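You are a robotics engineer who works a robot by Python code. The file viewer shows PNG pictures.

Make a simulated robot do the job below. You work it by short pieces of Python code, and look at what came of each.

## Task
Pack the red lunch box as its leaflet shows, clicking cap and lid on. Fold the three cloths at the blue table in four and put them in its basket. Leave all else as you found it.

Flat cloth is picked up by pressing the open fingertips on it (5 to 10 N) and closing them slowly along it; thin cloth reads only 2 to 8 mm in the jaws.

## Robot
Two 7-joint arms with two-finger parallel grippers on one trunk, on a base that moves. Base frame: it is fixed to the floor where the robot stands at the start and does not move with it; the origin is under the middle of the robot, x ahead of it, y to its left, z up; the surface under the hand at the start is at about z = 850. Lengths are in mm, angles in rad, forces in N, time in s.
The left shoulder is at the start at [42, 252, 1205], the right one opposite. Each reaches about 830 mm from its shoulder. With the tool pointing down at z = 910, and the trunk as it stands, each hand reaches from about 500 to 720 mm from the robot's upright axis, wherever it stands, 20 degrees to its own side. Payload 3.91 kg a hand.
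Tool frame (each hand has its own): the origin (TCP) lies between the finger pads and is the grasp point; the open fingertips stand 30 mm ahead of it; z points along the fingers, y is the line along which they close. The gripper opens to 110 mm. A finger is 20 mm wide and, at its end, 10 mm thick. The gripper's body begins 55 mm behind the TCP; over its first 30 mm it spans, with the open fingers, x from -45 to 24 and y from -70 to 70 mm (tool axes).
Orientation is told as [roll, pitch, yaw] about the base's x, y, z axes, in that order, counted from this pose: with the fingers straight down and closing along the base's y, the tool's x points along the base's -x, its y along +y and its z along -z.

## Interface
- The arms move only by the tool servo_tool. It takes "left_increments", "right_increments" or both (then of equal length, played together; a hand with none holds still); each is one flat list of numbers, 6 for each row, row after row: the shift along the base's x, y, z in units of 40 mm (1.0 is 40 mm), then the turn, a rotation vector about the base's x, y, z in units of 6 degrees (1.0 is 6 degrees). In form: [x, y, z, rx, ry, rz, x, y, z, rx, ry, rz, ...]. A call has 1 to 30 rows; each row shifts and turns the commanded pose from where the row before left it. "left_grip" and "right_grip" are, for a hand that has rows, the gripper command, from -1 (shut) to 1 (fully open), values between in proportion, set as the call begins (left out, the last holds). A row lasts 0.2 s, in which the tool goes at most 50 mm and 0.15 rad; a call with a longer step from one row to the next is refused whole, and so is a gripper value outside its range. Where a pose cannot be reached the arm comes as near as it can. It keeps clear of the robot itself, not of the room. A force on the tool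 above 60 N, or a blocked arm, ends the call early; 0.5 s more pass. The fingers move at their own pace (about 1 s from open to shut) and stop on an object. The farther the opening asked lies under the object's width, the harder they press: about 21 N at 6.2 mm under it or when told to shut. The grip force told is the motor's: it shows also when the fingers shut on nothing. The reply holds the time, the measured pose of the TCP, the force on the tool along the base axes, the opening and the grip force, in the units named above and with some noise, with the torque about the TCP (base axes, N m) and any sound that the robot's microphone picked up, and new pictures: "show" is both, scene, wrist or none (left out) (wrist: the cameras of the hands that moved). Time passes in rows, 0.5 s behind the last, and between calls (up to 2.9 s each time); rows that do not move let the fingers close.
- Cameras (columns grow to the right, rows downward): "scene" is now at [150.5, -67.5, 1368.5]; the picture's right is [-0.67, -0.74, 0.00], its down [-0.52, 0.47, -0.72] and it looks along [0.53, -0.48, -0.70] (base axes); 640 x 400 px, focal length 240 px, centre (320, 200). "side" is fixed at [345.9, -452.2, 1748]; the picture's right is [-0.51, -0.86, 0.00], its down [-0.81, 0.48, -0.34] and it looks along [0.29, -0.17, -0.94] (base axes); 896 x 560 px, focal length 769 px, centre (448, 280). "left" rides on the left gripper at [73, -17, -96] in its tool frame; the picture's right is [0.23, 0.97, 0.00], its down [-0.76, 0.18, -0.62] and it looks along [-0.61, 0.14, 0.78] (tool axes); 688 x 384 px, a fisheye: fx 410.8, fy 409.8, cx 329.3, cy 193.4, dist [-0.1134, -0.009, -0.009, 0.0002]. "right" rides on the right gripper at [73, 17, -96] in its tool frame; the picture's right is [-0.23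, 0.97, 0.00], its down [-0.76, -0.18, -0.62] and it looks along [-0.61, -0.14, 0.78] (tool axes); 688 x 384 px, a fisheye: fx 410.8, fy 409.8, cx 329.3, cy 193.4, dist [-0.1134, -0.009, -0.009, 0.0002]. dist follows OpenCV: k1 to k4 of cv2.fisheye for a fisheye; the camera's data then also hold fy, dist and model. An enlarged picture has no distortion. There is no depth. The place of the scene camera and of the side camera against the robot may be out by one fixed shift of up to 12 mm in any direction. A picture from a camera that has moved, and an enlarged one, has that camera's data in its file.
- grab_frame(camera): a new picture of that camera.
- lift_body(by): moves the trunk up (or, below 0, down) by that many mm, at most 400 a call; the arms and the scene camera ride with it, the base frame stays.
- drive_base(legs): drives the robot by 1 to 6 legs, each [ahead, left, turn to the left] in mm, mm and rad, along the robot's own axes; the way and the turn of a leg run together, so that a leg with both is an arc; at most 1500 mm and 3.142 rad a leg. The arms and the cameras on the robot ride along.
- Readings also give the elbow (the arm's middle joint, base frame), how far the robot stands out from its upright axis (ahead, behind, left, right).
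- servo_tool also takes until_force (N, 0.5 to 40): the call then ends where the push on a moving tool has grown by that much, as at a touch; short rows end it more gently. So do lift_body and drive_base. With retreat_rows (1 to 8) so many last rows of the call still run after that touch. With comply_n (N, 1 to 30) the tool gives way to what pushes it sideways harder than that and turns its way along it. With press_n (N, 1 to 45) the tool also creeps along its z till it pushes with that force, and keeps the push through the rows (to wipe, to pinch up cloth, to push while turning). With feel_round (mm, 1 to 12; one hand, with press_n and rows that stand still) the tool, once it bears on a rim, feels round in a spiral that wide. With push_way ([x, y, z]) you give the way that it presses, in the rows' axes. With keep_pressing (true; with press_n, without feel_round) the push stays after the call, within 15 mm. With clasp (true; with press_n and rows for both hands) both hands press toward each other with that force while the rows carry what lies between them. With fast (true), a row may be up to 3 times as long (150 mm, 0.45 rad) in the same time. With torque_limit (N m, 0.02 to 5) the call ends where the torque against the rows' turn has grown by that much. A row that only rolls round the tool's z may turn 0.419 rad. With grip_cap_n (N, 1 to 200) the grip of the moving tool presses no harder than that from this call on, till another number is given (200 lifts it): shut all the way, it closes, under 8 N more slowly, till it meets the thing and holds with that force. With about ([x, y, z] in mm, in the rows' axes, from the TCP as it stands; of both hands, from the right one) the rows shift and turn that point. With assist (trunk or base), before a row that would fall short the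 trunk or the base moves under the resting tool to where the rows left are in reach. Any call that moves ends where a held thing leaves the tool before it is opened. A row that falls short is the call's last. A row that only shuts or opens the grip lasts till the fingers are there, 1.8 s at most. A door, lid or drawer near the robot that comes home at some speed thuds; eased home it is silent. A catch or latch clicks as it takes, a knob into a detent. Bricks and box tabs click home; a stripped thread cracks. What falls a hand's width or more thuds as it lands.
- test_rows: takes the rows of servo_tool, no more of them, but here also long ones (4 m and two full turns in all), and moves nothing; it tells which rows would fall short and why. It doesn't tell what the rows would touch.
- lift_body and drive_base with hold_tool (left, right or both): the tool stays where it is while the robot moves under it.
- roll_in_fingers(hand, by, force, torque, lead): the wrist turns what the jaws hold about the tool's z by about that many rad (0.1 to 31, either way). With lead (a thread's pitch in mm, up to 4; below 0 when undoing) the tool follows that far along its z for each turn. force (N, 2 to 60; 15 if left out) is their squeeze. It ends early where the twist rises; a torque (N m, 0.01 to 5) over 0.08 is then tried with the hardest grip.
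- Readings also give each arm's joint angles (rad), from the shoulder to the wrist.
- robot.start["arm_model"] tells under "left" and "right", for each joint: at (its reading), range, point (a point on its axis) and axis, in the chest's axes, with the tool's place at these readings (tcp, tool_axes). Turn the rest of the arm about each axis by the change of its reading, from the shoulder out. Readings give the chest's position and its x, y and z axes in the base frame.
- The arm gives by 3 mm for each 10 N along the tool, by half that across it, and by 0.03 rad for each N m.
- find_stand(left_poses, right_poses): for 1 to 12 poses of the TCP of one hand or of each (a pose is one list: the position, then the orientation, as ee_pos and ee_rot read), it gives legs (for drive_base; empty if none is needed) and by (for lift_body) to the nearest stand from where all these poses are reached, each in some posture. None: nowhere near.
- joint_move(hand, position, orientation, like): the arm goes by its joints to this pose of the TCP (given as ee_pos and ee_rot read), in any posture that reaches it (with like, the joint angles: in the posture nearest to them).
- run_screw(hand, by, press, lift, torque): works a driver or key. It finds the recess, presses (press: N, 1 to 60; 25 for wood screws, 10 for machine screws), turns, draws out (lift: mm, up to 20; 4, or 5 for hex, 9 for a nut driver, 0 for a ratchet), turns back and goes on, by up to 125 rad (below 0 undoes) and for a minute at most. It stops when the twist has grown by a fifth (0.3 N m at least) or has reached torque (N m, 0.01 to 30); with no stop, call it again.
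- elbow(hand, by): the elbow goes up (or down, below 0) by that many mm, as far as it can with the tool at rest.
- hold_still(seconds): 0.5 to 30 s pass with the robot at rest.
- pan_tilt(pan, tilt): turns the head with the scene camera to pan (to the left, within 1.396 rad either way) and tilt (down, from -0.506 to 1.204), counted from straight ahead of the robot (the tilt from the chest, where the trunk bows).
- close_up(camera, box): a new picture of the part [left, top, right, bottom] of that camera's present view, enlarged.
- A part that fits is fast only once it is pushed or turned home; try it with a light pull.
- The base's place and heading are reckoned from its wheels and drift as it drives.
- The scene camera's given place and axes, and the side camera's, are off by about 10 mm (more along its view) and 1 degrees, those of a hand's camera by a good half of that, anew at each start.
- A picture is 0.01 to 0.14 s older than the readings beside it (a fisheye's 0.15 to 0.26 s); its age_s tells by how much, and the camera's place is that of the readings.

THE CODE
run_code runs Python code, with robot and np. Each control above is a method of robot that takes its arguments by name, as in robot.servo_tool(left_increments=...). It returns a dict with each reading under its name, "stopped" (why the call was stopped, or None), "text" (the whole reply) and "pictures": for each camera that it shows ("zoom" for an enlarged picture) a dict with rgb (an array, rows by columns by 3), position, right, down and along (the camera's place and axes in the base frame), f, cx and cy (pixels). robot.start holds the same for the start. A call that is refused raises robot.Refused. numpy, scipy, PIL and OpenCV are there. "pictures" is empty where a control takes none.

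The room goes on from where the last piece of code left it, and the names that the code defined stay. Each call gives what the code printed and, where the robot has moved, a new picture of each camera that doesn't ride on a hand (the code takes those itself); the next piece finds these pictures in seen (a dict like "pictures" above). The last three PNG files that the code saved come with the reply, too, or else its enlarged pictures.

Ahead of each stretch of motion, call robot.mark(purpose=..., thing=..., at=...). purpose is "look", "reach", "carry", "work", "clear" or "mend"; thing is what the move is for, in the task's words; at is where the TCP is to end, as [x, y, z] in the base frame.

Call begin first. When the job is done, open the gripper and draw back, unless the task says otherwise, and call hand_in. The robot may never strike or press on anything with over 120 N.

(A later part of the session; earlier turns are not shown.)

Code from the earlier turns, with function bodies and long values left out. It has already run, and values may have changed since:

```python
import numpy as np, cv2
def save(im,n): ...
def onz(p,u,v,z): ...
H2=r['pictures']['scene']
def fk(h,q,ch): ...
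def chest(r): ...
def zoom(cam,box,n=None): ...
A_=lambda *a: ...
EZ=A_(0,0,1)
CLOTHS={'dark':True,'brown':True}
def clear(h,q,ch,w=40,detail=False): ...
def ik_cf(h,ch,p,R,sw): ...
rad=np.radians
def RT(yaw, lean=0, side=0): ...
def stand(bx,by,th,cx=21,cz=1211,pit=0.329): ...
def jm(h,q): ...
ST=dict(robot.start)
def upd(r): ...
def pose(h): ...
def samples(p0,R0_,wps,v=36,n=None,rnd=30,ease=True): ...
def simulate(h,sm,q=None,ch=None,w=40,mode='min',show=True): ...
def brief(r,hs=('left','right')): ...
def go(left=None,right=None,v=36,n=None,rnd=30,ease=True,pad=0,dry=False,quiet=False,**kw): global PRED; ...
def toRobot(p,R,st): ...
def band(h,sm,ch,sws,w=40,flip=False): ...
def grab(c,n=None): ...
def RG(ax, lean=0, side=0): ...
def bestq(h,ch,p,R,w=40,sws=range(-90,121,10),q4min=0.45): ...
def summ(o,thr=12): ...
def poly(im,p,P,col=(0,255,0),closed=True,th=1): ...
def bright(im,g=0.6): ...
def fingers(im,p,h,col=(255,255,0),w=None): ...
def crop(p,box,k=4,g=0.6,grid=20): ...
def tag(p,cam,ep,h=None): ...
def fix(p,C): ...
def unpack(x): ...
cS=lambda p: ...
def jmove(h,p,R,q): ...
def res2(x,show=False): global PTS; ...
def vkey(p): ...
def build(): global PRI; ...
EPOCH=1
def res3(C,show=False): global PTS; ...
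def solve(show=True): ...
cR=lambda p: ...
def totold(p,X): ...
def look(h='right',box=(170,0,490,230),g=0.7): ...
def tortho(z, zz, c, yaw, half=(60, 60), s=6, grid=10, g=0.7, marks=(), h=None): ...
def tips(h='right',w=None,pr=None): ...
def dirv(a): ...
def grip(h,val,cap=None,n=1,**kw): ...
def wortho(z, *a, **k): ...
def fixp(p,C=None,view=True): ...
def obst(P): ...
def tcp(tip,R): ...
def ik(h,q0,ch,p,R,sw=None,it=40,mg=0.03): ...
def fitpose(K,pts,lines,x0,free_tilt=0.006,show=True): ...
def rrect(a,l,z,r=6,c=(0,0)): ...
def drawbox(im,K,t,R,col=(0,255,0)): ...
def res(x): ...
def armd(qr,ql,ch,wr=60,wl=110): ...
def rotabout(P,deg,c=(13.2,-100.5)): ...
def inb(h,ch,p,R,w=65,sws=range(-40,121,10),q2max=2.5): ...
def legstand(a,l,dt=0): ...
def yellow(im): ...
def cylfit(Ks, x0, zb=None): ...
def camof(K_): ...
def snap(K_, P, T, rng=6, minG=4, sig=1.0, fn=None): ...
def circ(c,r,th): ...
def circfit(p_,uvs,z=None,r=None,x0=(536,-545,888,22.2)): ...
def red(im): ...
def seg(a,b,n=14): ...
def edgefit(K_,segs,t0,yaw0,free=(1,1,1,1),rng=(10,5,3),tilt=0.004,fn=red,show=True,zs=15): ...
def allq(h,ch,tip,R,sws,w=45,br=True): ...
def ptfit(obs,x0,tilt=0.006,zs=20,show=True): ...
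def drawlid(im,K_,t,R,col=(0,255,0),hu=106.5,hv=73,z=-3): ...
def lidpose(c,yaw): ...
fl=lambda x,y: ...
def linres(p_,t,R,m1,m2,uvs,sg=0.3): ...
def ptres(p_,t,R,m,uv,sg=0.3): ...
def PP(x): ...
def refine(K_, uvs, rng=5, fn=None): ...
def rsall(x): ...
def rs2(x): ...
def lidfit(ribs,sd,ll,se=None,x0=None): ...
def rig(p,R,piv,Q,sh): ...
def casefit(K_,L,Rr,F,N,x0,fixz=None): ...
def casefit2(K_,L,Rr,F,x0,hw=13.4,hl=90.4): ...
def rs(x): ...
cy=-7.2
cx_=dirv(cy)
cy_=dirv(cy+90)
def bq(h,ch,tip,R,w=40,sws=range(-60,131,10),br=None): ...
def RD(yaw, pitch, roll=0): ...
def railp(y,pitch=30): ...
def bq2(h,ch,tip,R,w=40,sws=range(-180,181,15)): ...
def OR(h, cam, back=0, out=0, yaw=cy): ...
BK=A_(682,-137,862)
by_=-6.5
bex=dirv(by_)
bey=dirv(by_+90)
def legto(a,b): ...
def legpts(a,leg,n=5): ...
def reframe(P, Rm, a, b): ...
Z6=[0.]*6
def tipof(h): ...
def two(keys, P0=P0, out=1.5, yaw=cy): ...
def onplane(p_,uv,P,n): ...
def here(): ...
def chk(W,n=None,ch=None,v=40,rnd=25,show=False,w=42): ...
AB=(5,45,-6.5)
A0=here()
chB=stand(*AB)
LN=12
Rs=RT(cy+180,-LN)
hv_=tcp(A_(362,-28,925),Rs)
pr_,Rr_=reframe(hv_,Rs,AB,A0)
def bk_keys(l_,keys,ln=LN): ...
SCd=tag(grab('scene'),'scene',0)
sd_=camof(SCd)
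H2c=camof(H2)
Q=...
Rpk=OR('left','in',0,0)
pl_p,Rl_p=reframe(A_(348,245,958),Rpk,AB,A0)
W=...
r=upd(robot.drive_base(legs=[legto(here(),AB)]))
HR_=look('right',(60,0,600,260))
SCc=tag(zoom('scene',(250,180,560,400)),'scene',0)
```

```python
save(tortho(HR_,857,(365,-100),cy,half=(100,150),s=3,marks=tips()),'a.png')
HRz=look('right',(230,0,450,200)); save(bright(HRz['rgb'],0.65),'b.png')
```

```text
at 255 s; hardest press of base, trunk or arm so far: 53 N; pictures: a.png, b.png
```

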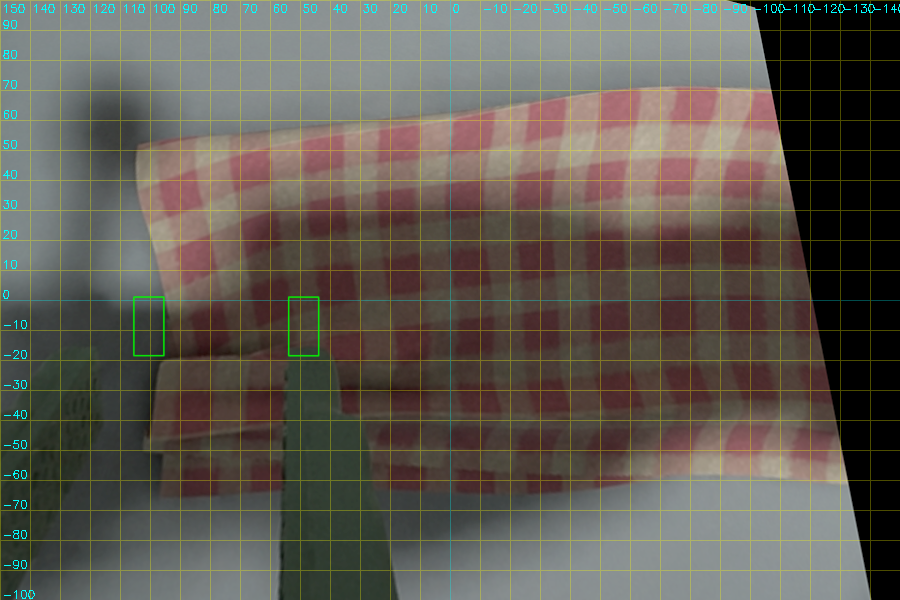

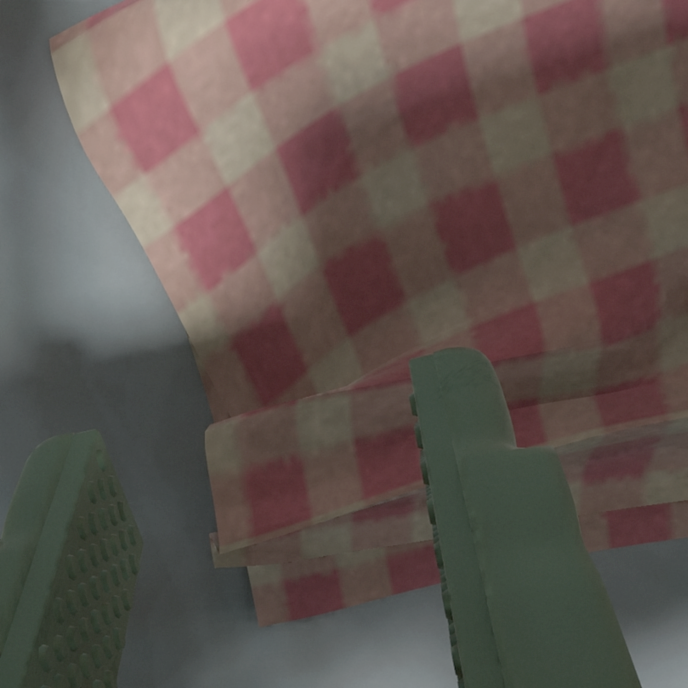

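```python
tp_=A_(365,-100,857)-5*cx_+61*cy_
robot.mark(purpose='reach',thing='pink checked cloth',at=[float(x) for x in tcp(tp_,Rs)])
r=go(right=[(tcp(tp_+30*EZ,Rs),Rs),(tcp(tp_+8*EZ,Rs),Rs)],v=30,rnd=10)
robot.mark(purpose='work',thing='pink checked cloth',at=[float(x) for x in tcp(tp_,Rs)])
r=upd(robot.servo_tool(right_increments=Z6*4,press_n=9,push_way=[0,0,-1])); brief(r,('right',))
r=upd(robot.servo_tool(right_increments=Z6*2,press_n=9,push_way=[0,0,-1],right_grip=-1,grip_cap_n=7.5)); brief(r,('right',))
HRz=look('right',(120,0,540,260)); save(bright(HRz['rgb'],0.65),'b.png'); print(tipof('right'))
```

```text
t 256.2 stopped: None
  right [359.3, -39.4, 895.0] [  0.   12.  172.8] w 41.6 gf 0.0 F [0.0, 0.7, 0.1] T [-0.09, 0.0, -0.03] sw 102 [ 1.52  0.4  -1.6   2.1  -2.18  1.62  1.7 ] {'leaf': 64}
  * right joints allow a turn about the tool's z of : [1.571, -5.061]
  * hardest press of base, trunk or arm so far : 53 N
  * stops so far : 2
t 257.3 stopped: None
  right [360.0, -39.3, 884.7] [  0.   12.1 172.7] w 41.6 gf 0.0 F [-0.5, -0.2, 8.1] T [-0.18, 0.06, -0.03] sw 102 [ 1.5   0.4  -1.62  2.09 -2.2   1.61  1.7 ] {'leaf': 63}
  * left_mean force : [0.23, -0.35, -0.1]
  * right_mean force : [-0.08, 0.48, 1.62]
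  * right joints allow a turn about the tool's z of : [1.745, -5.236]
  * hardest press of base, trunk or arm so far : 53 N
  * stops so far : 2
t 260.5 stopped: None
  right [360.0, -38.6, 884.9] [ -0.4  12.3 172.8] w 10.6 gf 6.6 F [-0.5, 0.5, 9.5] T [-0.05, 0.03, -0.03] sw 102 [ 1.5   0.4  -1.61  2.09 -2.21  1.6   1.7 ] {'leaf': 63}
  * left_mean force : [0.4, -0.24, -0.25]
  * right_mean force : [-0.64, 0.58, 9.49]
  * right joints allow a turn about the tool's z of : [1.745, -5.236]
  * hardest press of base, trunk or arm so far : 53 N
  * stops so far : 2
[366.37615997 -39.19337061 855.59142625]
at 261 s; hardest press of base, trunk or arm so far: 53 N; pictures: scene, side, b.png
```

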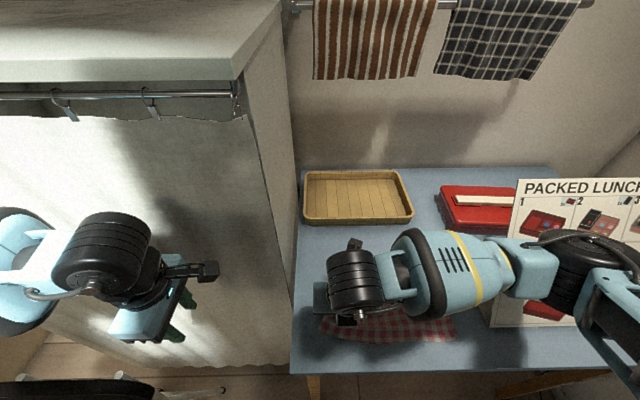

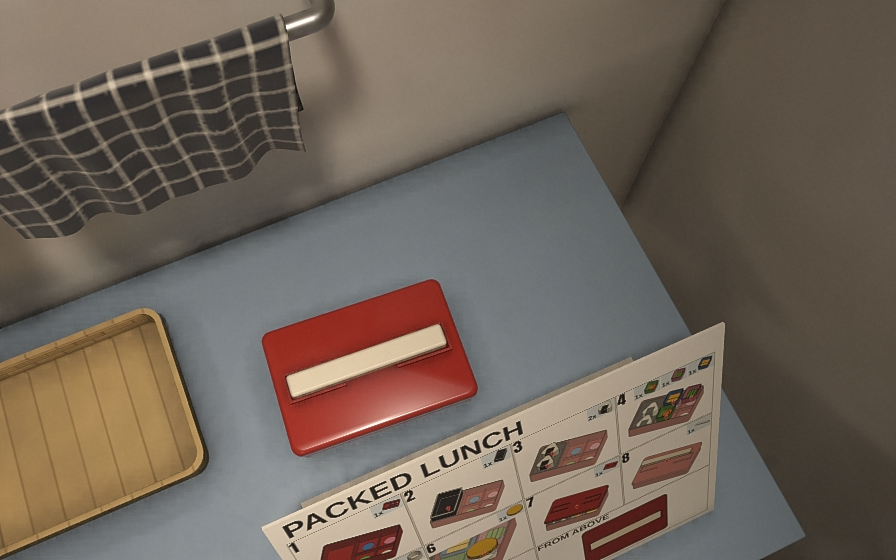

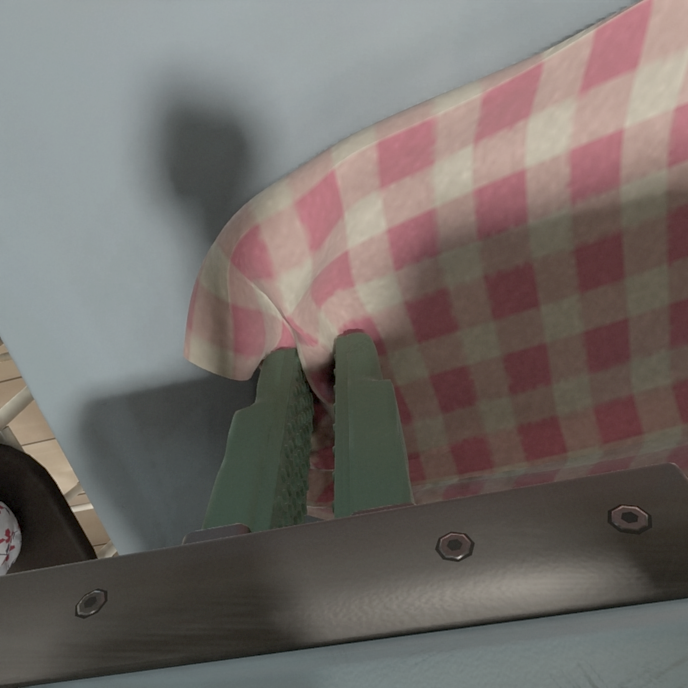

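```python
r=upd(robot.servo_tool(right_increments=Z6*2,right_grip=-1,grip_cap_n=200)); brief(r,('right',))
HRz=look('right',(120,0,540,260)); im1=bright(HRz['rgb'],0.65)
p,R=pose('right')
robot.mark(purpose='carry',thing='pink checked cloth',at=[645.,-84.,900.])
r=go(right=[(p+A_(0,-8,30),R),(tcp(A_(368,-75,975),RT(-178,-LN)),RT(-178,-LN))],v=32,rnd=15,pad=1)
HRz=look('right',(60,0,600,260)); save(np.hstack([im1,bright(HRz['rgb'],0.65)]),'b.png')
SCc=tag(zoom('scene',(250,200,500,380)),'scene',0); save(bright(SCc['rgb'],0.8),'a.png')
HL_=grab('left'); save(bright(HL_['rgb'],0.8),'c.png')
```

```text
t 261.0 stopped: None
  right [360.2, -38.6, 885.0] [ -0.3  12.1 172.8] w 8.5 gf 14.6 F [-0.3, 1.5, 7.1] T [-0.03, 0.02, -0.05] sw 102 [ 1.5   0.4  -1.61  2.09 -2.2   1.6   1.69] {'leaf': 63}
  * left_mean force : [0.39, -0.25, -0.27]
  * right_mean force : [-0.44, 0.88, 9.13]
  * right joints allow a turn about the tool's z of : [1.745, -5.236]
  * hardest press of base, trunk or arm so far : 53 N
  * stops so far : 2
t 262.6 stopped: None
  right [361.4, -76.2, 1001.5] [-1.000e-01  1.220e+01 -1.783e+02] w 8.3 gf 14.7 F [-0.1, 0.7, -0.2] T [-0.1, -0.01, -0.05] sw 100 [ 1.7   0.53 -1.43  2.25 -1.9   1.7   1.52] {}
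  * right joints allow a turn about the tool's z of : [1.571, -4.538]
  * hardest press of base, trunk or arm so far : 53 N
  * stops so far : 2
at 263 s; hardest press of base, trunk or arm so far: 53 N; pictures: scene, side, b.png, a.png, c.png
```

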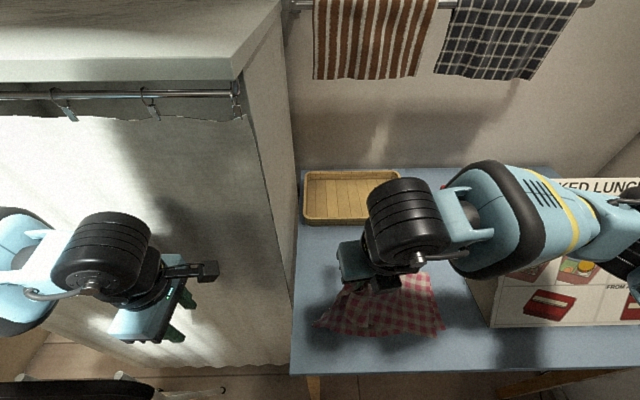

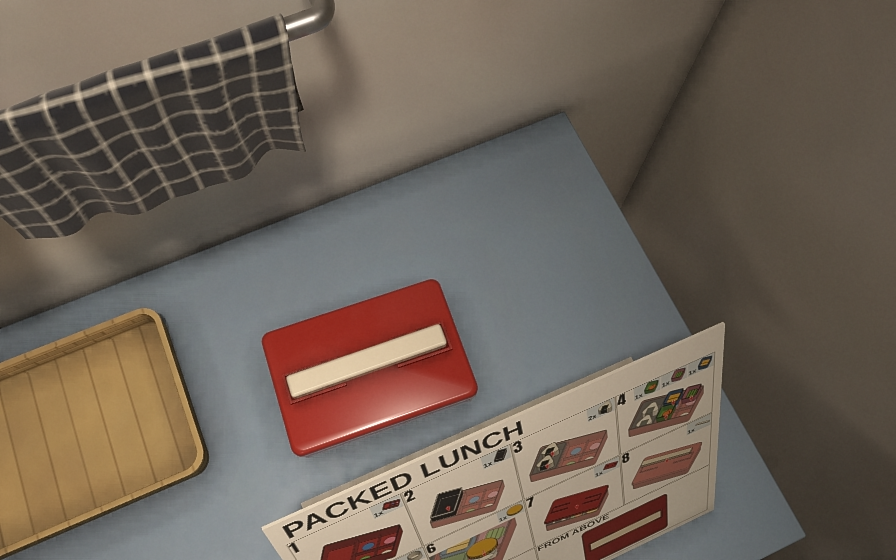

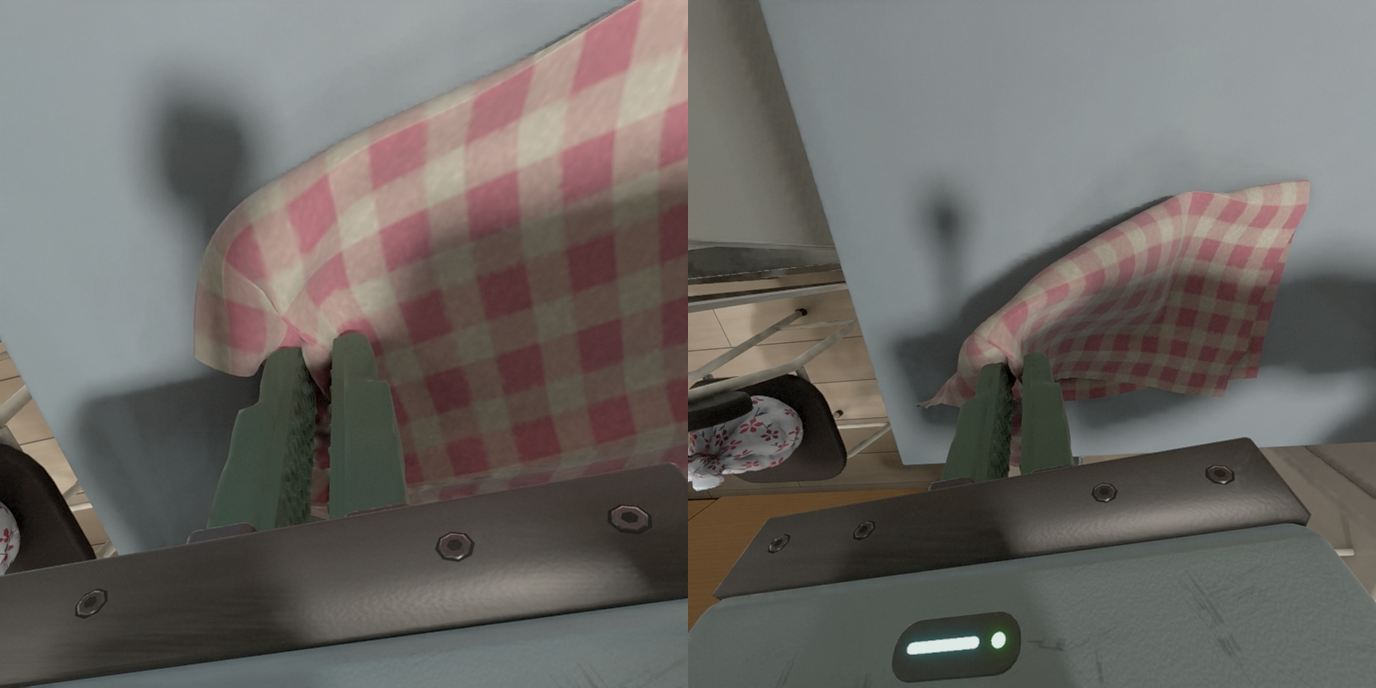

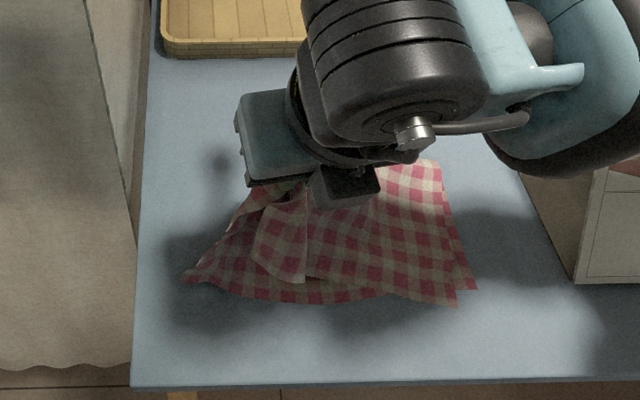

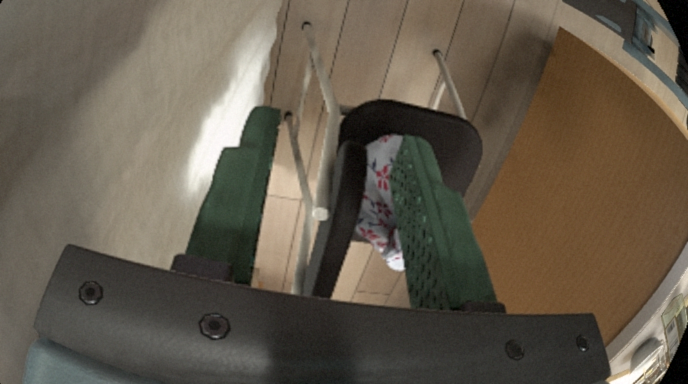

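```python
SCc=tag(zoom('scene',(300,260,460,350)),'scene',0); save(cv2.resize(bright(SCc['rgb'],0.6),None,fx=1.5,fy=1.5,interpolation=cv2.INTER_CUBIC),'a.png')
HRz=look('right',(200,0,600,230)); save(bright(HRz['rgb'],0.65),'b.png')
```

```text
at 263 s; hardest press of base, trunk or arm so far: 53 N; pictures: a.png, b.png
```

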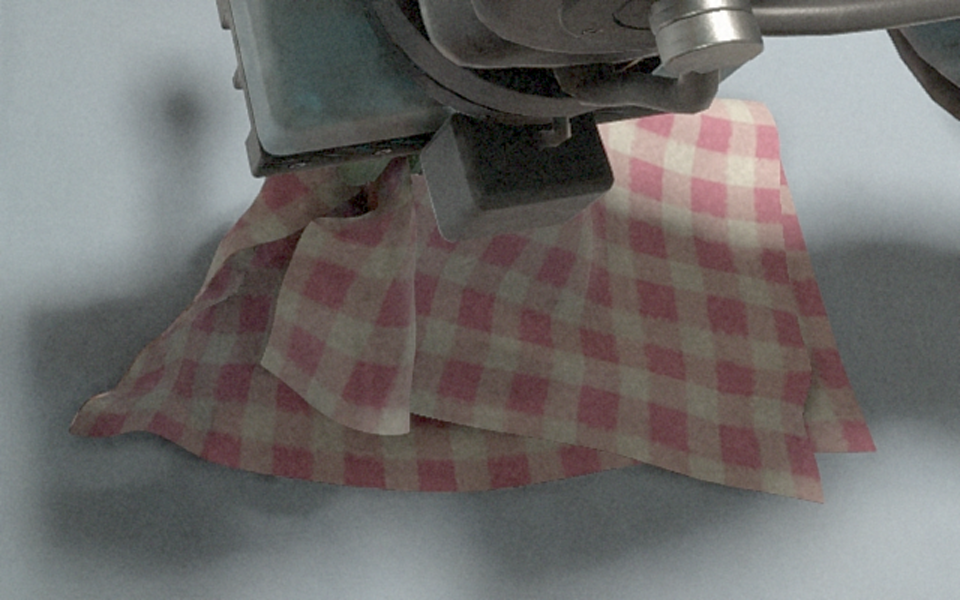

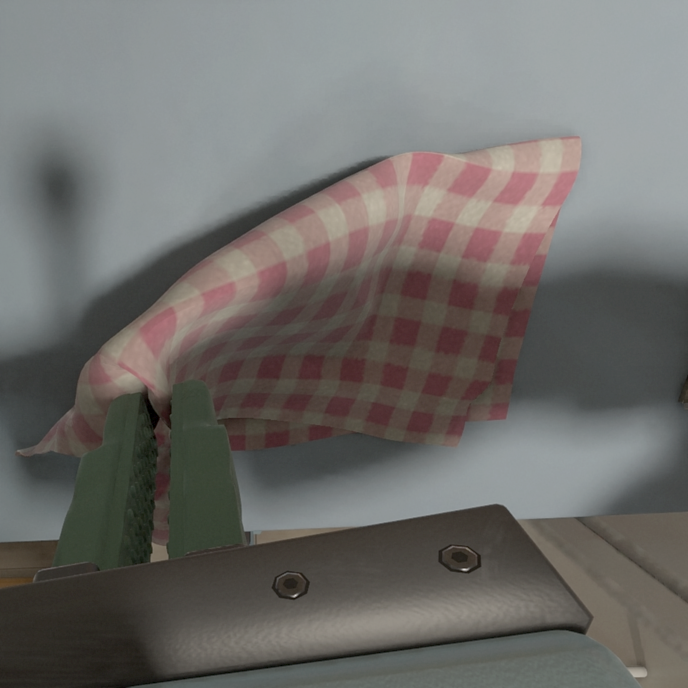

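```python
s2=camof(SCc); h2=camof(HRz)
for n,uv in dict(botNL=(70,430),topNR=(824,502),botNR=(876,451),foldR=(772,105),botmid=(450,491)).items(): print(n,onz(s2,uv[0]/1.5,uv[1]/1.5,856).round())
for n,uv in dict(botNL=(18,452),topNR=(458,446),botNR=(507,419),foldR=(579,137),botmid=(260,448)).items(): print('hand',n,onz(h2,*uv,856).round())
```

```text
botNL [337.  35. 856.]
topNR [ 285. -213.  856.]
botNR [ 298. -238.  856.]
foldR [ 424. -259.  856.]
botmid [303. -90. 856.]
hand botNL [328.  31. 856.]
hand topNR [ 287. -216.  856.]
hand botNR [ 298. -240.  856.]
hand foldR [ 421. -258.  856.]
hand botmid [ 305. -108.  856.]
at 263 s; hardest press of base, trunk or arm so far: 53 N; pictures: none, as the robot has not moved
```

```python
Rb_=RT(cy+180-4,-LN); tq=A_(384,-10,857)
W=dict(right=[(tcp(tq+A_(0,-8,55),Rb_),Rb_),(tcp(tq+A_(0,0,9),Rb_),Rb_)]); Q=chk(W,w=42)
robot.mark(purpose='mend',thing='pink checked cloth',at=[float(x) for x in W['right'][-1][0]])
r=go(**W,v=24,rnd=20,until_force=4)
r=upd(robot.servo_tool(right_increments=Z6*3,press_n=3,push_way=[0,0,-1],right_grip=44/55-1)); brief(r,('right',))
HRz=look('right',(60,0,600,260)); save(bright(HRz['rgb'],0.65),'b.png')
SCc=tag(zoom('scene',(290,250,470,360)),'scene',0); save(cv2.resize(bright(SCc['rgb'],0.6),None,fx=1.5,fy=1.5,interpolation=cv2.INTER_CUBIC),'a.png')
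```

```text
right n 5 err 0 min {'leaf': 57, 'cab': 55, 'self': 75} jm 0.30 end [ 1.53  0.29 -1.6   1.98 -2.15  1.63  1.76] sw 102
  arms 89
t 268.6 stopped: None
  right [378.5, -8.6, 894.7] [  0.4  11.8 168.9] w 8.1 gf 14.5 F [0.0, 0.5, 0.3] T [-0.08, -0.01, -0.03] sw 103 [ 1.52  0.29 -1.59  1.97 -2.15  1.64  1.75] {'leaf': 57, 'cab': 55, 'self': 75}
  * right joints allow a turn about the tool's z of : [1.571, -5.061]
  * hardest press of base, trunk or arm so far : 53 N
  * stops so far : 2
t 269.9 stopped: None
  right [377.6, -8.5, 892.1] [  0.4  11.8 168.9] w 44.2 gf 0.1 F [0.0, 0.5, 0.1] T [-0.06, 0.01, -0.02] sw 103 [ 1.52  0.29 -1.59  1.97 -2.16  1.64  1.75] {'leaf': 57, 'cab': 55, 'self': 75}
  * left_mean force : [0.12, -0.32, -0.39]
  * right_mean force : [0.0, 0.51, 0.08]
  * right joints allow a turn about the tool's z of : [1.571, -5.061]
  * hardest press of base, trunk or arm so far : 53 N
  * stops so far : 2
at 270 s; hardest press of base, trunk or arm so far: 53 N; pictures: scene, side, b.png, a.png
```

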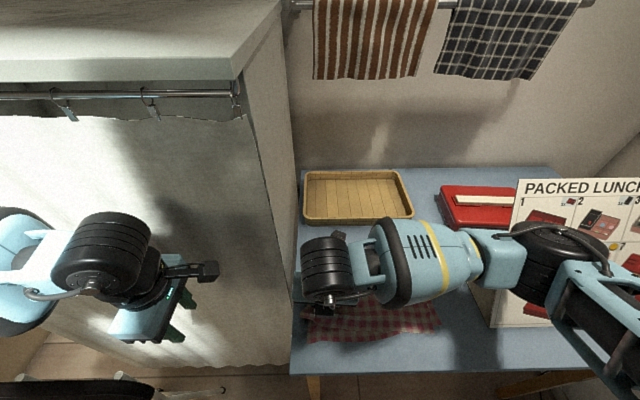

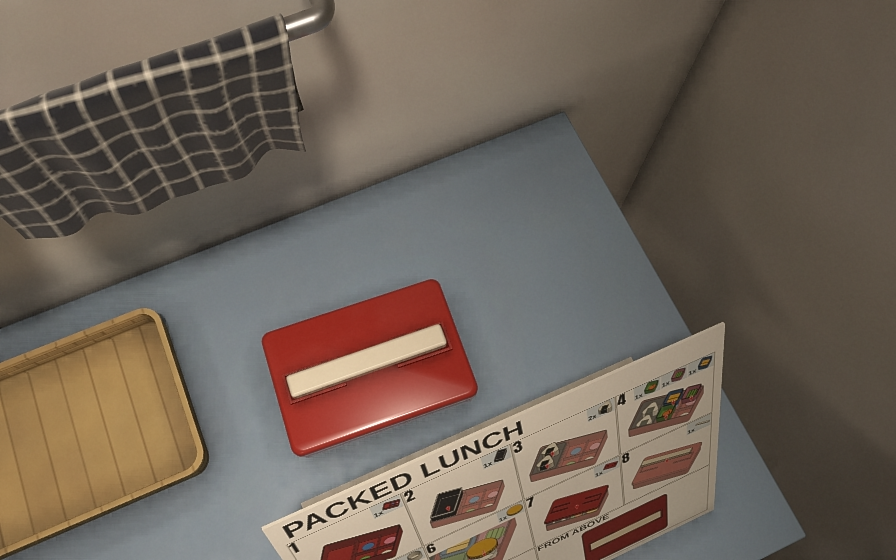

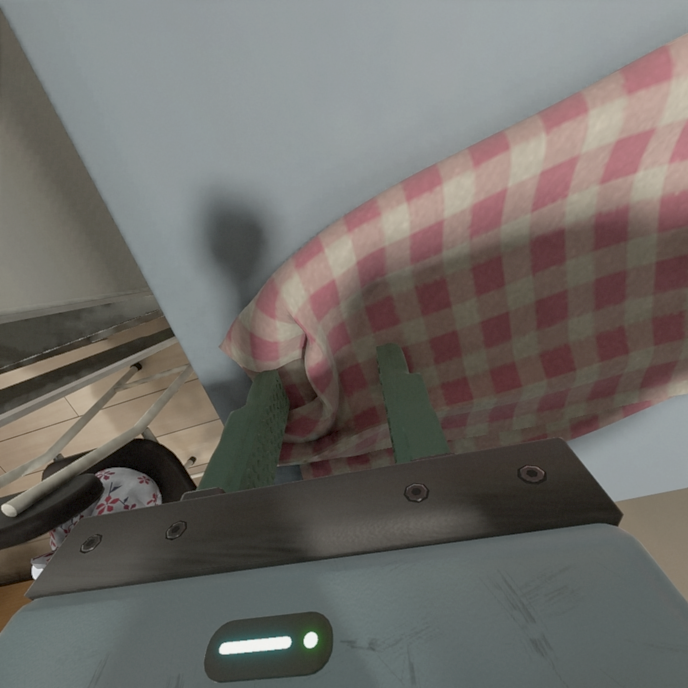

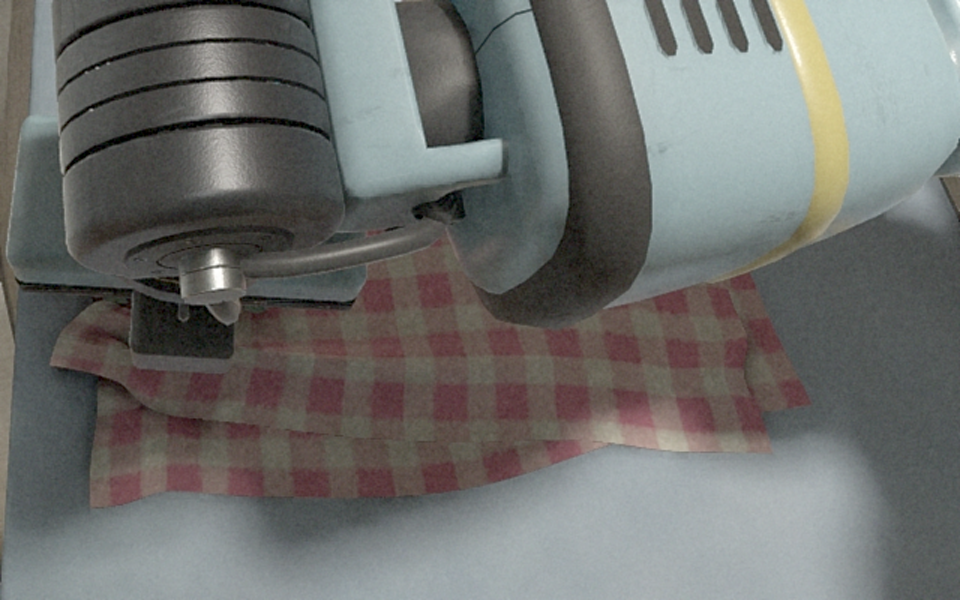

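```python
s2=camof(SCc)
for n,uv in dict(botNL=(90,507),topNL=(50,364),topNR=(772,452),botNR=(809,405)).items(): print(n,onz(s2,uv[0]/1.5,uv[1]/1.5,856).round())
ch=chest(ST); Rs0=RT(cy+180,0); tp_=A_(350,-212,856)
allq('right',ch,tp_,Rs0,range(40,111,10),br=False)
def bk_keys(l_,keys,ln=0): 
    return [(tcp(BK+s_*bex+l_*bey+z_*EZ,OR('right','out',bk,ln,by_)),OR('right','out',bk,ln,by_)) for s_,z_,bk in keys]
for sw in(50,65,80):
    q0=[q for q in ik_cf('right',ch,tcp(tp_,Rs0),Rs0,rad(sw)) if q[1]<1.57 and q[5]>0]
    if not q0: continue
    for l_ in(-68,60):
        sm=samples(tcp(tp_,Rs0),Rs0,[(tcp(A_(365,-170,1000),RT(170,0)),RT(170,0)),(tcp(A_(480,-150+l_*0.5,1125),RT(125,0,10)),RT(125,0,10))]+bk_keys(l_,[(-68,235,28),(62,115,42),(0,70,28),(-35,10,15)]),v=48,rnd=25)
        qs=simulate('right',sm,q=q0[0],w=10,show=False); mn={}
        for q in qs:
            for k,x in clear('right',q,ch,10,True).items(): mn[k]=min(mn.get(k,99),x)
        print(sw,l_,mn,'jm %.2f'%min(jm('right',q) for q in qs),'err %.0f'%max(np.linalg.norm(fk('right',q,ch)[0]-s_[0]) for q,s_ in zip(qs,sm)),'q7max %.2f'%max(q[6] for q in qs),'q3min %.2f'%min(q[2] for q in qs),'q1max %.2f'%max(q[0] for q in qs))
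```

```text
botNL [307.  48. 856.]
topNL [359.  59. 856.]
topNR [ 294. -212.  856.]
botNR [ 309. -234.  856.]
    50 [ 2.3   0.62 -2.53  2.15  1.46 -0.8  -1.72] {'leaf': 44}
    50 [ 2.3   0.62 -2.53  2.15 -1.68  0.8   1.43] {'leaf': 44}
    50 [-0.84  2.53  0.61  2.15  1.46 -0.8  -1.72] {'leaf': 44}
    50 [-0.84  2.53  0.61  2.15 -1.68  0.8   1.43] {'leaf': 44}
    60 [ 2.18  0.73 -2.36  2.15  1.41 -0.96 -1.74] {'leaf': 44}
    60 [ 2.18  0.73 -2.36  2.15 -1.73  0.96  1.4 ] {'leaf': 44}
    60 [-0.96  2.41  0.78  2.15  1.41 -0.96 -1.74] {'leaf': 44}
    60 [-0.96  2.41  0.78  2.15 -1.73  0.96  1.4 ] {'leaf': 44}
    70 [ 2.02  0.82 -2.15  2.15  1.35 -1.11 -1.78] {'leaf': 44}
    70 [ 2.02  0.82 -2.15  2.15 -1.79  1.11  1.36] {'leaf': 44}
    70 [-1.13  2.32  0.99  2.15  1.35 -1.11 -1.78] {'leaf': 44}
    70 [-1.13  2.32  0.99  2.15 -1.79  1.11  1.36] {'leaf': 44}
    80 [ 1.81  0.89 -1.91  2.15  1.3  -1.27 -1.82] {'leaf': 44}
    80 [ 1.81  0.89 -1.91  2.15 -1.85  1.27  1.32] {'leaf': 44}
    90 [ 1.58  0.92 -1.63  2.15  1.23 -1.42 -1.87] {'leaf': 44}
    90 [ 1.58  0.92 -1.63  2.15 -1.91  1.42  1.27] {'leaf': 44}
    100 [ 1.34  0.91 -1.35  2.15  1.16 -1.57 -1.93] {'leaf': 44}
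    100 [ 1.34  0.91 -1.35  2.15 -1.98  1.57  1.21] {'leaf': 44}
    110 [ 1.12  0.85 -1.09  2.15  1.09 -1.71 -2.  ] {'leaf': 44}
    110 [ 1.12  0.85 -1.09  2.15 -2.05  1.71  1.15] {'leaf': 44}
50 -68 {'leaf': 46, 'self': 60, 'brown': 58} jm 0.03 err 0 q7max 2.69 q3min -2.54 q1max 2.71
50 60 {'leaf': 54, 'self': 21, 'cab': 64, 'brown': 58} jm 0.03 err 0 q7max 2.73 q3min -2.54 q1max 2.69
65 -68 {'leaf': 27, 'brown': 58, 'self': 73} jm 0.32 err 0 q7max 2.67 q3min -2.23 q1max 2.51
65 60 {'leaf': 54, 'cab': 64, 'self': 32, 'brown': 58} jm 0.24 err 0 q7max 2.76 q3min -2.25 q1max 2.49
80 -68 {'leaf': 3, 'brown': 58} jm 0.32 err 0 q7max 2.58 q3min -1.88 q1max 2.23
80 60 {'leaf': 54, 'cab': 65, 'self': 44, 'brown': 58} jm 0.28 err 0 q7max 2.73 q3min -1.88 q1max 2.23
at 270 s; hardest press of base, trunk or arm so far: 53 N; pictures: none, as the robot has not moved
```

```python
import inspect
s=grab('side','side.png'); sc=grab('scene','scene.png'); r_=grab('right','right.png')
print(ST['right_ee_pos'],ST['left_ee_pos']); print(BK,bex,bey,cy,by_,CLOTHS)
```

```text
[377.6, -8.5, 892.1] [349.3, 246.9, 957.2]
[ 682. -137.  862.] [ 0.99357186 -0.11320321  0.        ] [0.11320321 0.99357186 0.        ] -7.2 -6.5 {'dark': True, 'brown': True}
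at 270 s; hardest press of base, trunk or arm so far: 53 N; pictures: side.png, scene.png, right.png
```

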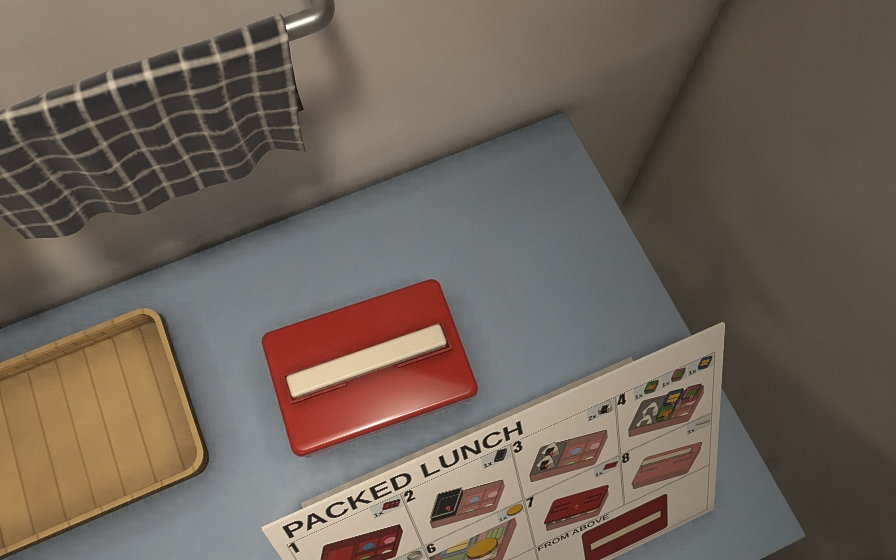

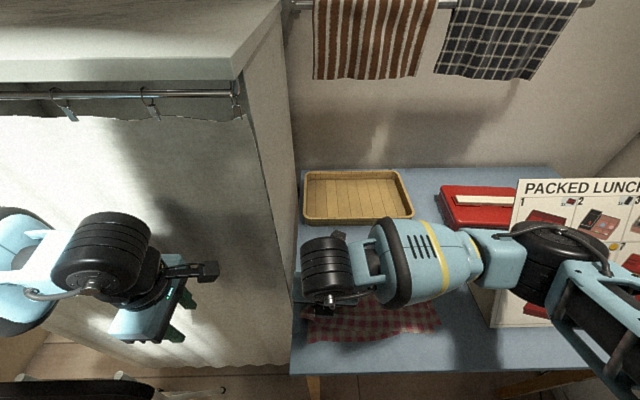

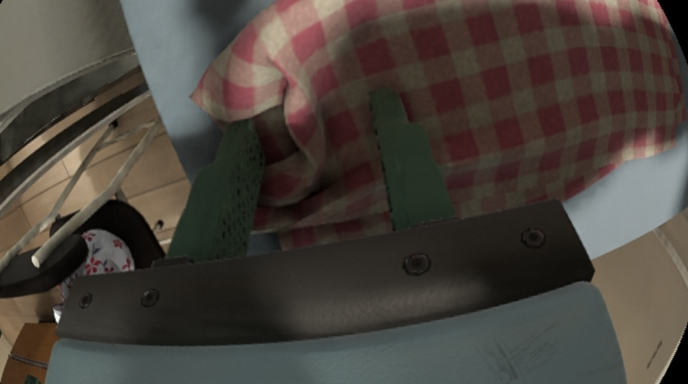

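```python
Rp=RT(cy+180,0)
p,R=pose('right')
W={'right':[(p+A_(0,-5,40),R),(tcp((352,-205,915),Rp),Rp)]}
Q=chk(W,w=44)
# onward path to the basket's left half
q=Q['right'][-1]; ch=chest(ST)
l=55
way=[(tcp((350,-212,858),Rp),Rp),(tcp((365,-170,1000),RT(170,0)),RT(170,0)),(tcp((480,-150+l/2,1125),RT(125,0,10)),RT(125,0,10))]+bk_keys(l,[(-68,235,28),(62,115,42),(0,70,28),(-35,10,15)])
sm=samples(*W['right'][-1],way,40,None,25)
o=simulate('right',sm,q=q,ch=ch,w=5)
print(tipof('right'))
```

```text
right n 8 err 0 min {'leaf': 58, 'cab': 56, 'self': 76} jm 0.31 end [ 1.58  0.91 -1.44  2.21 -1.8   1.59  1.28] sw 96
  arms 94
0 [ 351. -207.  926.] ok sw 95 [ 1.54  0.92 -1.46  2.19 -1.85  1.55  1.27] {'leaf': 56}
1 [ 351. -209.  900.] ok sw 94 [ 1.5   0.92 -1.49  2.17 -1.91  1.51  1.26] {'leaf': 49}
2 [ 354. -201.  926.] ok sw 96 [ 1.54  0.89 -1.46  2.18 -1.85  1.56  1.3 ] {'leaf': 61}
3 [ 358. -190.  964.] ok sw 97 [ 1.61  0.86 -1.41  2.2  -1.76  1.63  1.35] {'leaf': 75}
4 [ 362. -179. 1001.] ok sw 98 [ 1.68  0.82 -1.36  2.19 -1.67  1.69  1.4 ] {}
5 [ 370. -169. 1033.] ok sw 99 [ 1.74  0.78 -1.32  2.16 -1.6   1.74  1.46] {}
6 [ 387. -161. 1055.] ok sw 100 [ 1.77  0.74 -1.29  2.1  -1.57  1.75  1.56] {}
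7 [ 405. -154. 1075.] ok sw 101 [ 1.81  0.71 -1.27  2.04 -1.55  1.76  1.66] {}
8 [ 423. -147. 1095.] ok sw 101 [ 1.84  0.67 -1.25  1.97 -1.54  1.76  1.76] {}
9 [ 441. -140. 1115.] ok sw 102 [ 1.88  0.63 -1.24  1.9  -1.53  1.77  1.86] {}
10 [ 459. -132. 1135.] ok sw 102 [ 1.91  0.59 -1.23  1.82 -1.54  1.77  1.96] {}
11 [ 477. -125. 1151.] ok sw 103 [ 1.94  0.54 -1.22  1.75 -1.56  1.77  2.05] {}
12 [ 499. -116. 1149.] ok sw 102 [ 1.95  0.51 -1.24  1.7  -1.63  1.73  2.15] {}
13 [ 520. -108. 1144.] ok sw 101 [ 1.94  0.47 -1.26  1.66 -1.7   1.69  2.25] {}
14 [ 542.  -99. 1139.] ok sw 101 [ 1.94  0.43 -1.29  1.61 -1.78  1.66  2.35] {}
15 [ 564.  -90. 1134.] ok sw 100 [ 1.94  0.38 -1.31  1.55 -1.86  1.63  2.45] {}
16 [ 585.  -82. 1129.] ok sw 99 [ 1.94  0.32 -1.34  1.48 -1.94  1.6   2.55] {'self': 75}
17 [ 608.  -75. 1120.] ok sw 98 [ 1.93  0.27 -1.36  1.4  -2.02  1.56  2.63] {'cab': 73, 'self': 69}
18 [ 634.  -76. 1096.] ok sw 98 [ 1.89  0.24 -1.39  1.33 -2.09  1.47  2.63] {'cab': 71, 'self': 66}
19 [ 662.  -79. 1068.] ok sw 97 [ 1.85  0.21 -1.43  1.23 -2.17  1.36  2.6 ] {'cab': 71, 'brown': 68, 'self': 63}
20 [ 689.  -82. 1040.] ok sw 97 [ 1.81  0.17 -1.45  1.12 -2.23  1.24  2.58] {'leaf': 79, 'cab': 71, 'brown': 58, 'self': 59}
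21 [ 716.  -86. 1013.] ok sw 97 [ 1.77  0.12 -1.47  0.97 -2.29  1.12  2.55] {'leaf': 80, 'cab': 71, 'brown': 64, 'self': 52}
22 [714. -85. 988.] ok sw 97 [ 1.74  0.1  -1.48  0.92 -2.27  1.1   2.52] {'cab': 71, 'self': 50}
23 [685. -82. 966.] ok sw 98 [ 1.71  0.12 -1.47  0.98 -2.19  1.19  2.51] {'leaf': 74, 'cab': 71, 'self': 54}
24 [664. -80. 937.] ok sw 100 [ 1.68  0.11 -1.46  0.96 -2.11  1.25  2.47] {'leaf': 74, 'cab': 70, 'self': 53}
25 [651. -78. 913.] ok sw 101 [ 1.65  0.08 -1.45  0.89 -2.05  1.28  2.41] {'leaf': 78, 'cab': 69, 'self': 50}
26 [646. -78. 901.] ok sw 101 [ 1.64  0.07 -1.45  0.85 -2.03  1.29  2.38] {'cab': 69, 'self': 48}
[383.58120401  -9.88659873 862.73501162]
at 270 s; hardest press of base, trunk or arm so far: 53 N; pictures: none, as the robot has not moved
```

```python
robot.mark(purpose='reach',thing='pink cloth',at=[350,-212,886])
r=go(**W,v=40,pad=1,right_grip=40/55-1)
K=tag(grab('right'),'right',EPOCH); K['pose']=pose('right'); save(bright(K['rgb'],0.7),'a.png')
Z=look('right',(130,0,530,280)); 
im=tortho(Z,857,(360,-200),cy,(100,100),4,20,marks=tips('right')); save(im,'b.png')
sc=zoom('scene',(280,240,480,365)); save(bright(sc['rgb'],0.7),'c.png')
```

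```text
t 272.0 stopped: None
  right [352.3, -205.5, 945.0] [ -0.5   0.  172.8] w 40.0 gf 0.0 F [0.1, 0.4, -0.1] T [-0.04, 0.03, -0.01] sw 96 [ 1.57  0.92 -1.42  2.21 -1.8   1.58  1.28] {'leaf': 62}
  * right joints allow a turn about the tool's z of : [1.745, -4.189]
  * hardest press of base, trunk or arm so far : 53 N
  * stops so far : 2
at 272 s; hardest press of base, trunk or arm so far: 53 N; pictures: scene, side, a.png, b.png, c.png
```

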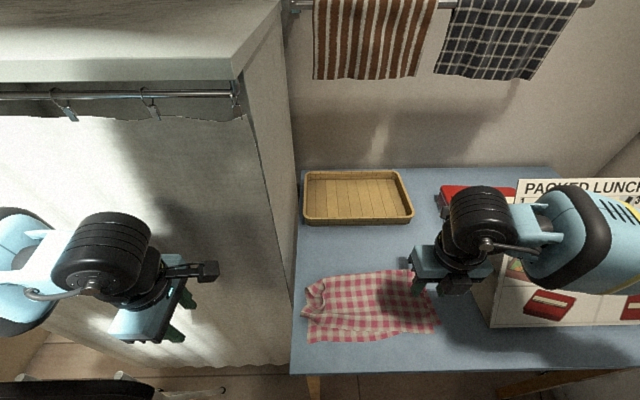

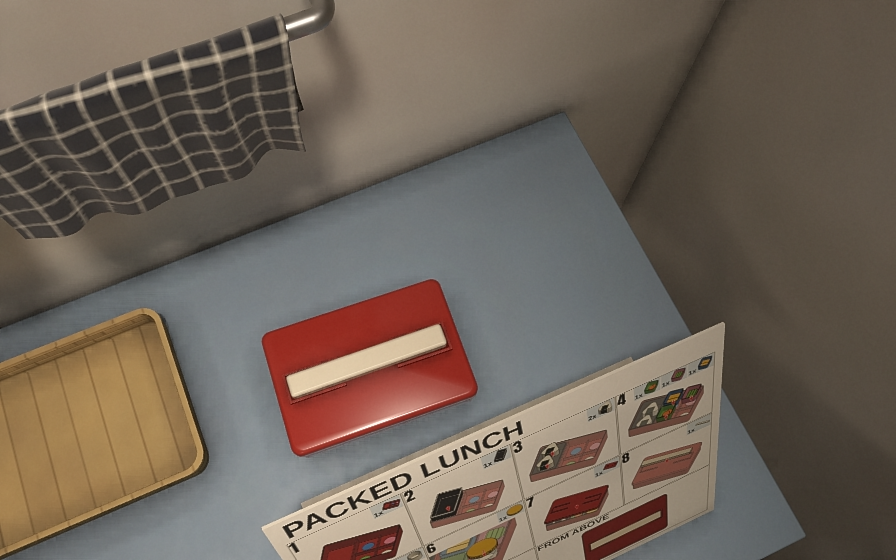

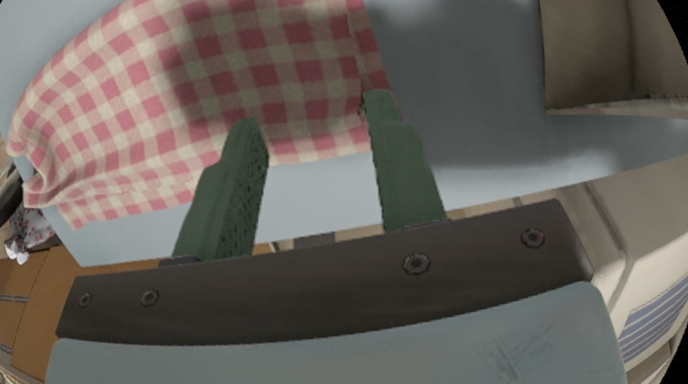

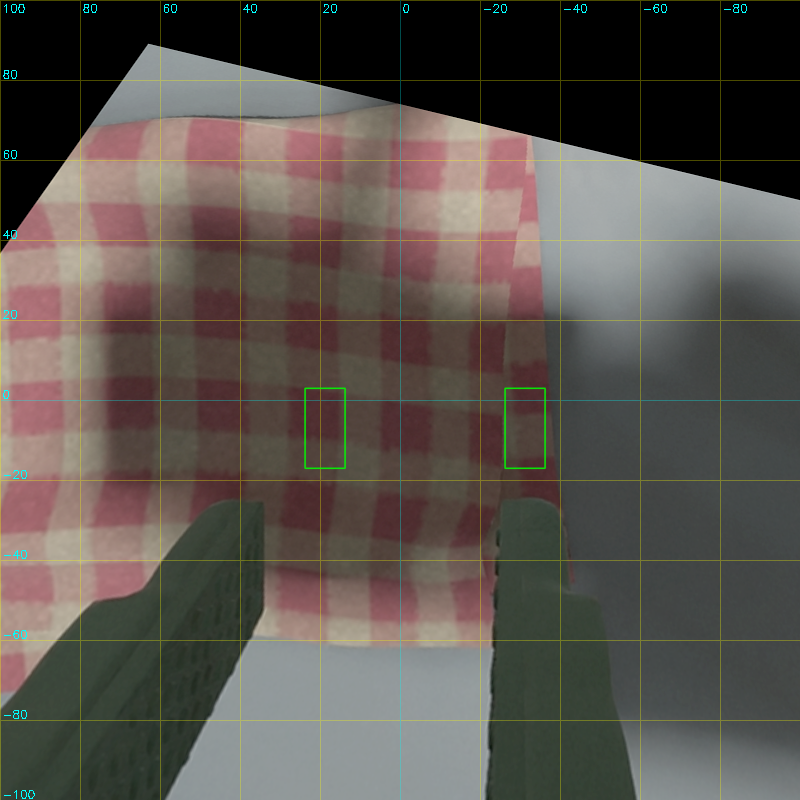

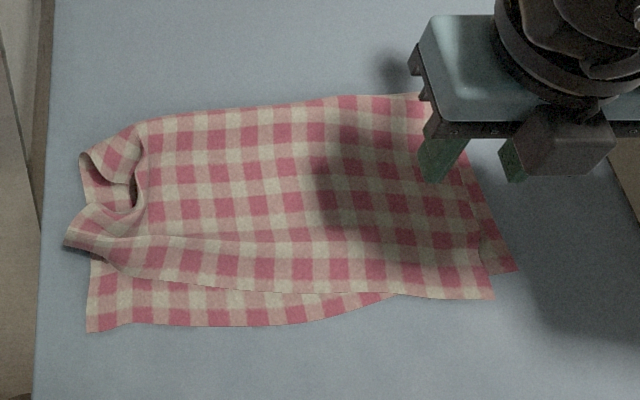

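```python
Pp=A_(360,-200,0)+1*cx_-8*cy_
print(Pp)
robot.mark(purpose='reach',thing='pink cloth',at=[float(Pp[0]),float(Pp[1]),886])
r=go(right=[(tcp(Pp+885*EZ,Rp),Rp),(tcp(Pp+864*EZ,Rp),Rp)],v=25,rnd=15,right_grip=44/55-1)
r=upd(robot.servo_tool(right_increments=[0.]*6*5,press_n=7)); brief(r,('right',))
Z=look('right',(170,0,490,230)); save(bright(Z['rgb'],0.7),'a.png')
im=tortho(Z,857,(360,-200),cy,(60,60),6,10,marks=tips('right')); save(im,'b.png')
```

```text
[ 359.98944883 -208.06225084    0.        ]
t 273.1 stopped: None
  right [360.1, -208.1, 894.6] [ 1.000e-01 -1.000e-01  1.729e+02] w 44.2 gf 0.1 F [0.2, 0.4, -0.2] T [-0.06, 0.03, 0.0] sw 96 [ 1.48  0.89 -1.48  2.13 -1.92  1.51  1.24] {'leaf': 45}
  * right joints allow a turn about the tool's z of : [1.745, -4.363]
  * hardest press of base, trunk or arm so far : 53 N
  * stops so far : 2
t 274.4 stopped: None
  right [360.3, -208.3, 884.7] [  0.    0.2 172.8] w 43.9 gf 0.0 F [-1.5, -1.0, 11.3] T [-0.02, 0.08, 0.0] sw 95 [ 1.46  0.89 -1.48  2.11 -1.94  1.49  1.23] {'leaf': 42}
  * left_mean force : [0.25, -0.18, -0.32]
  * right_mean force : [0.19, 0.02, 1.84]
  * right joints allow a turn about the tool's z of : [2.094, -4.363]
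  * hardest press of base, trunk or arm so far : 53 N
  * stops so far : 2
at 274 s; hardest press of base, trunk or arm so far: 53 N; pictures: scene, side, a.png, b.png
```

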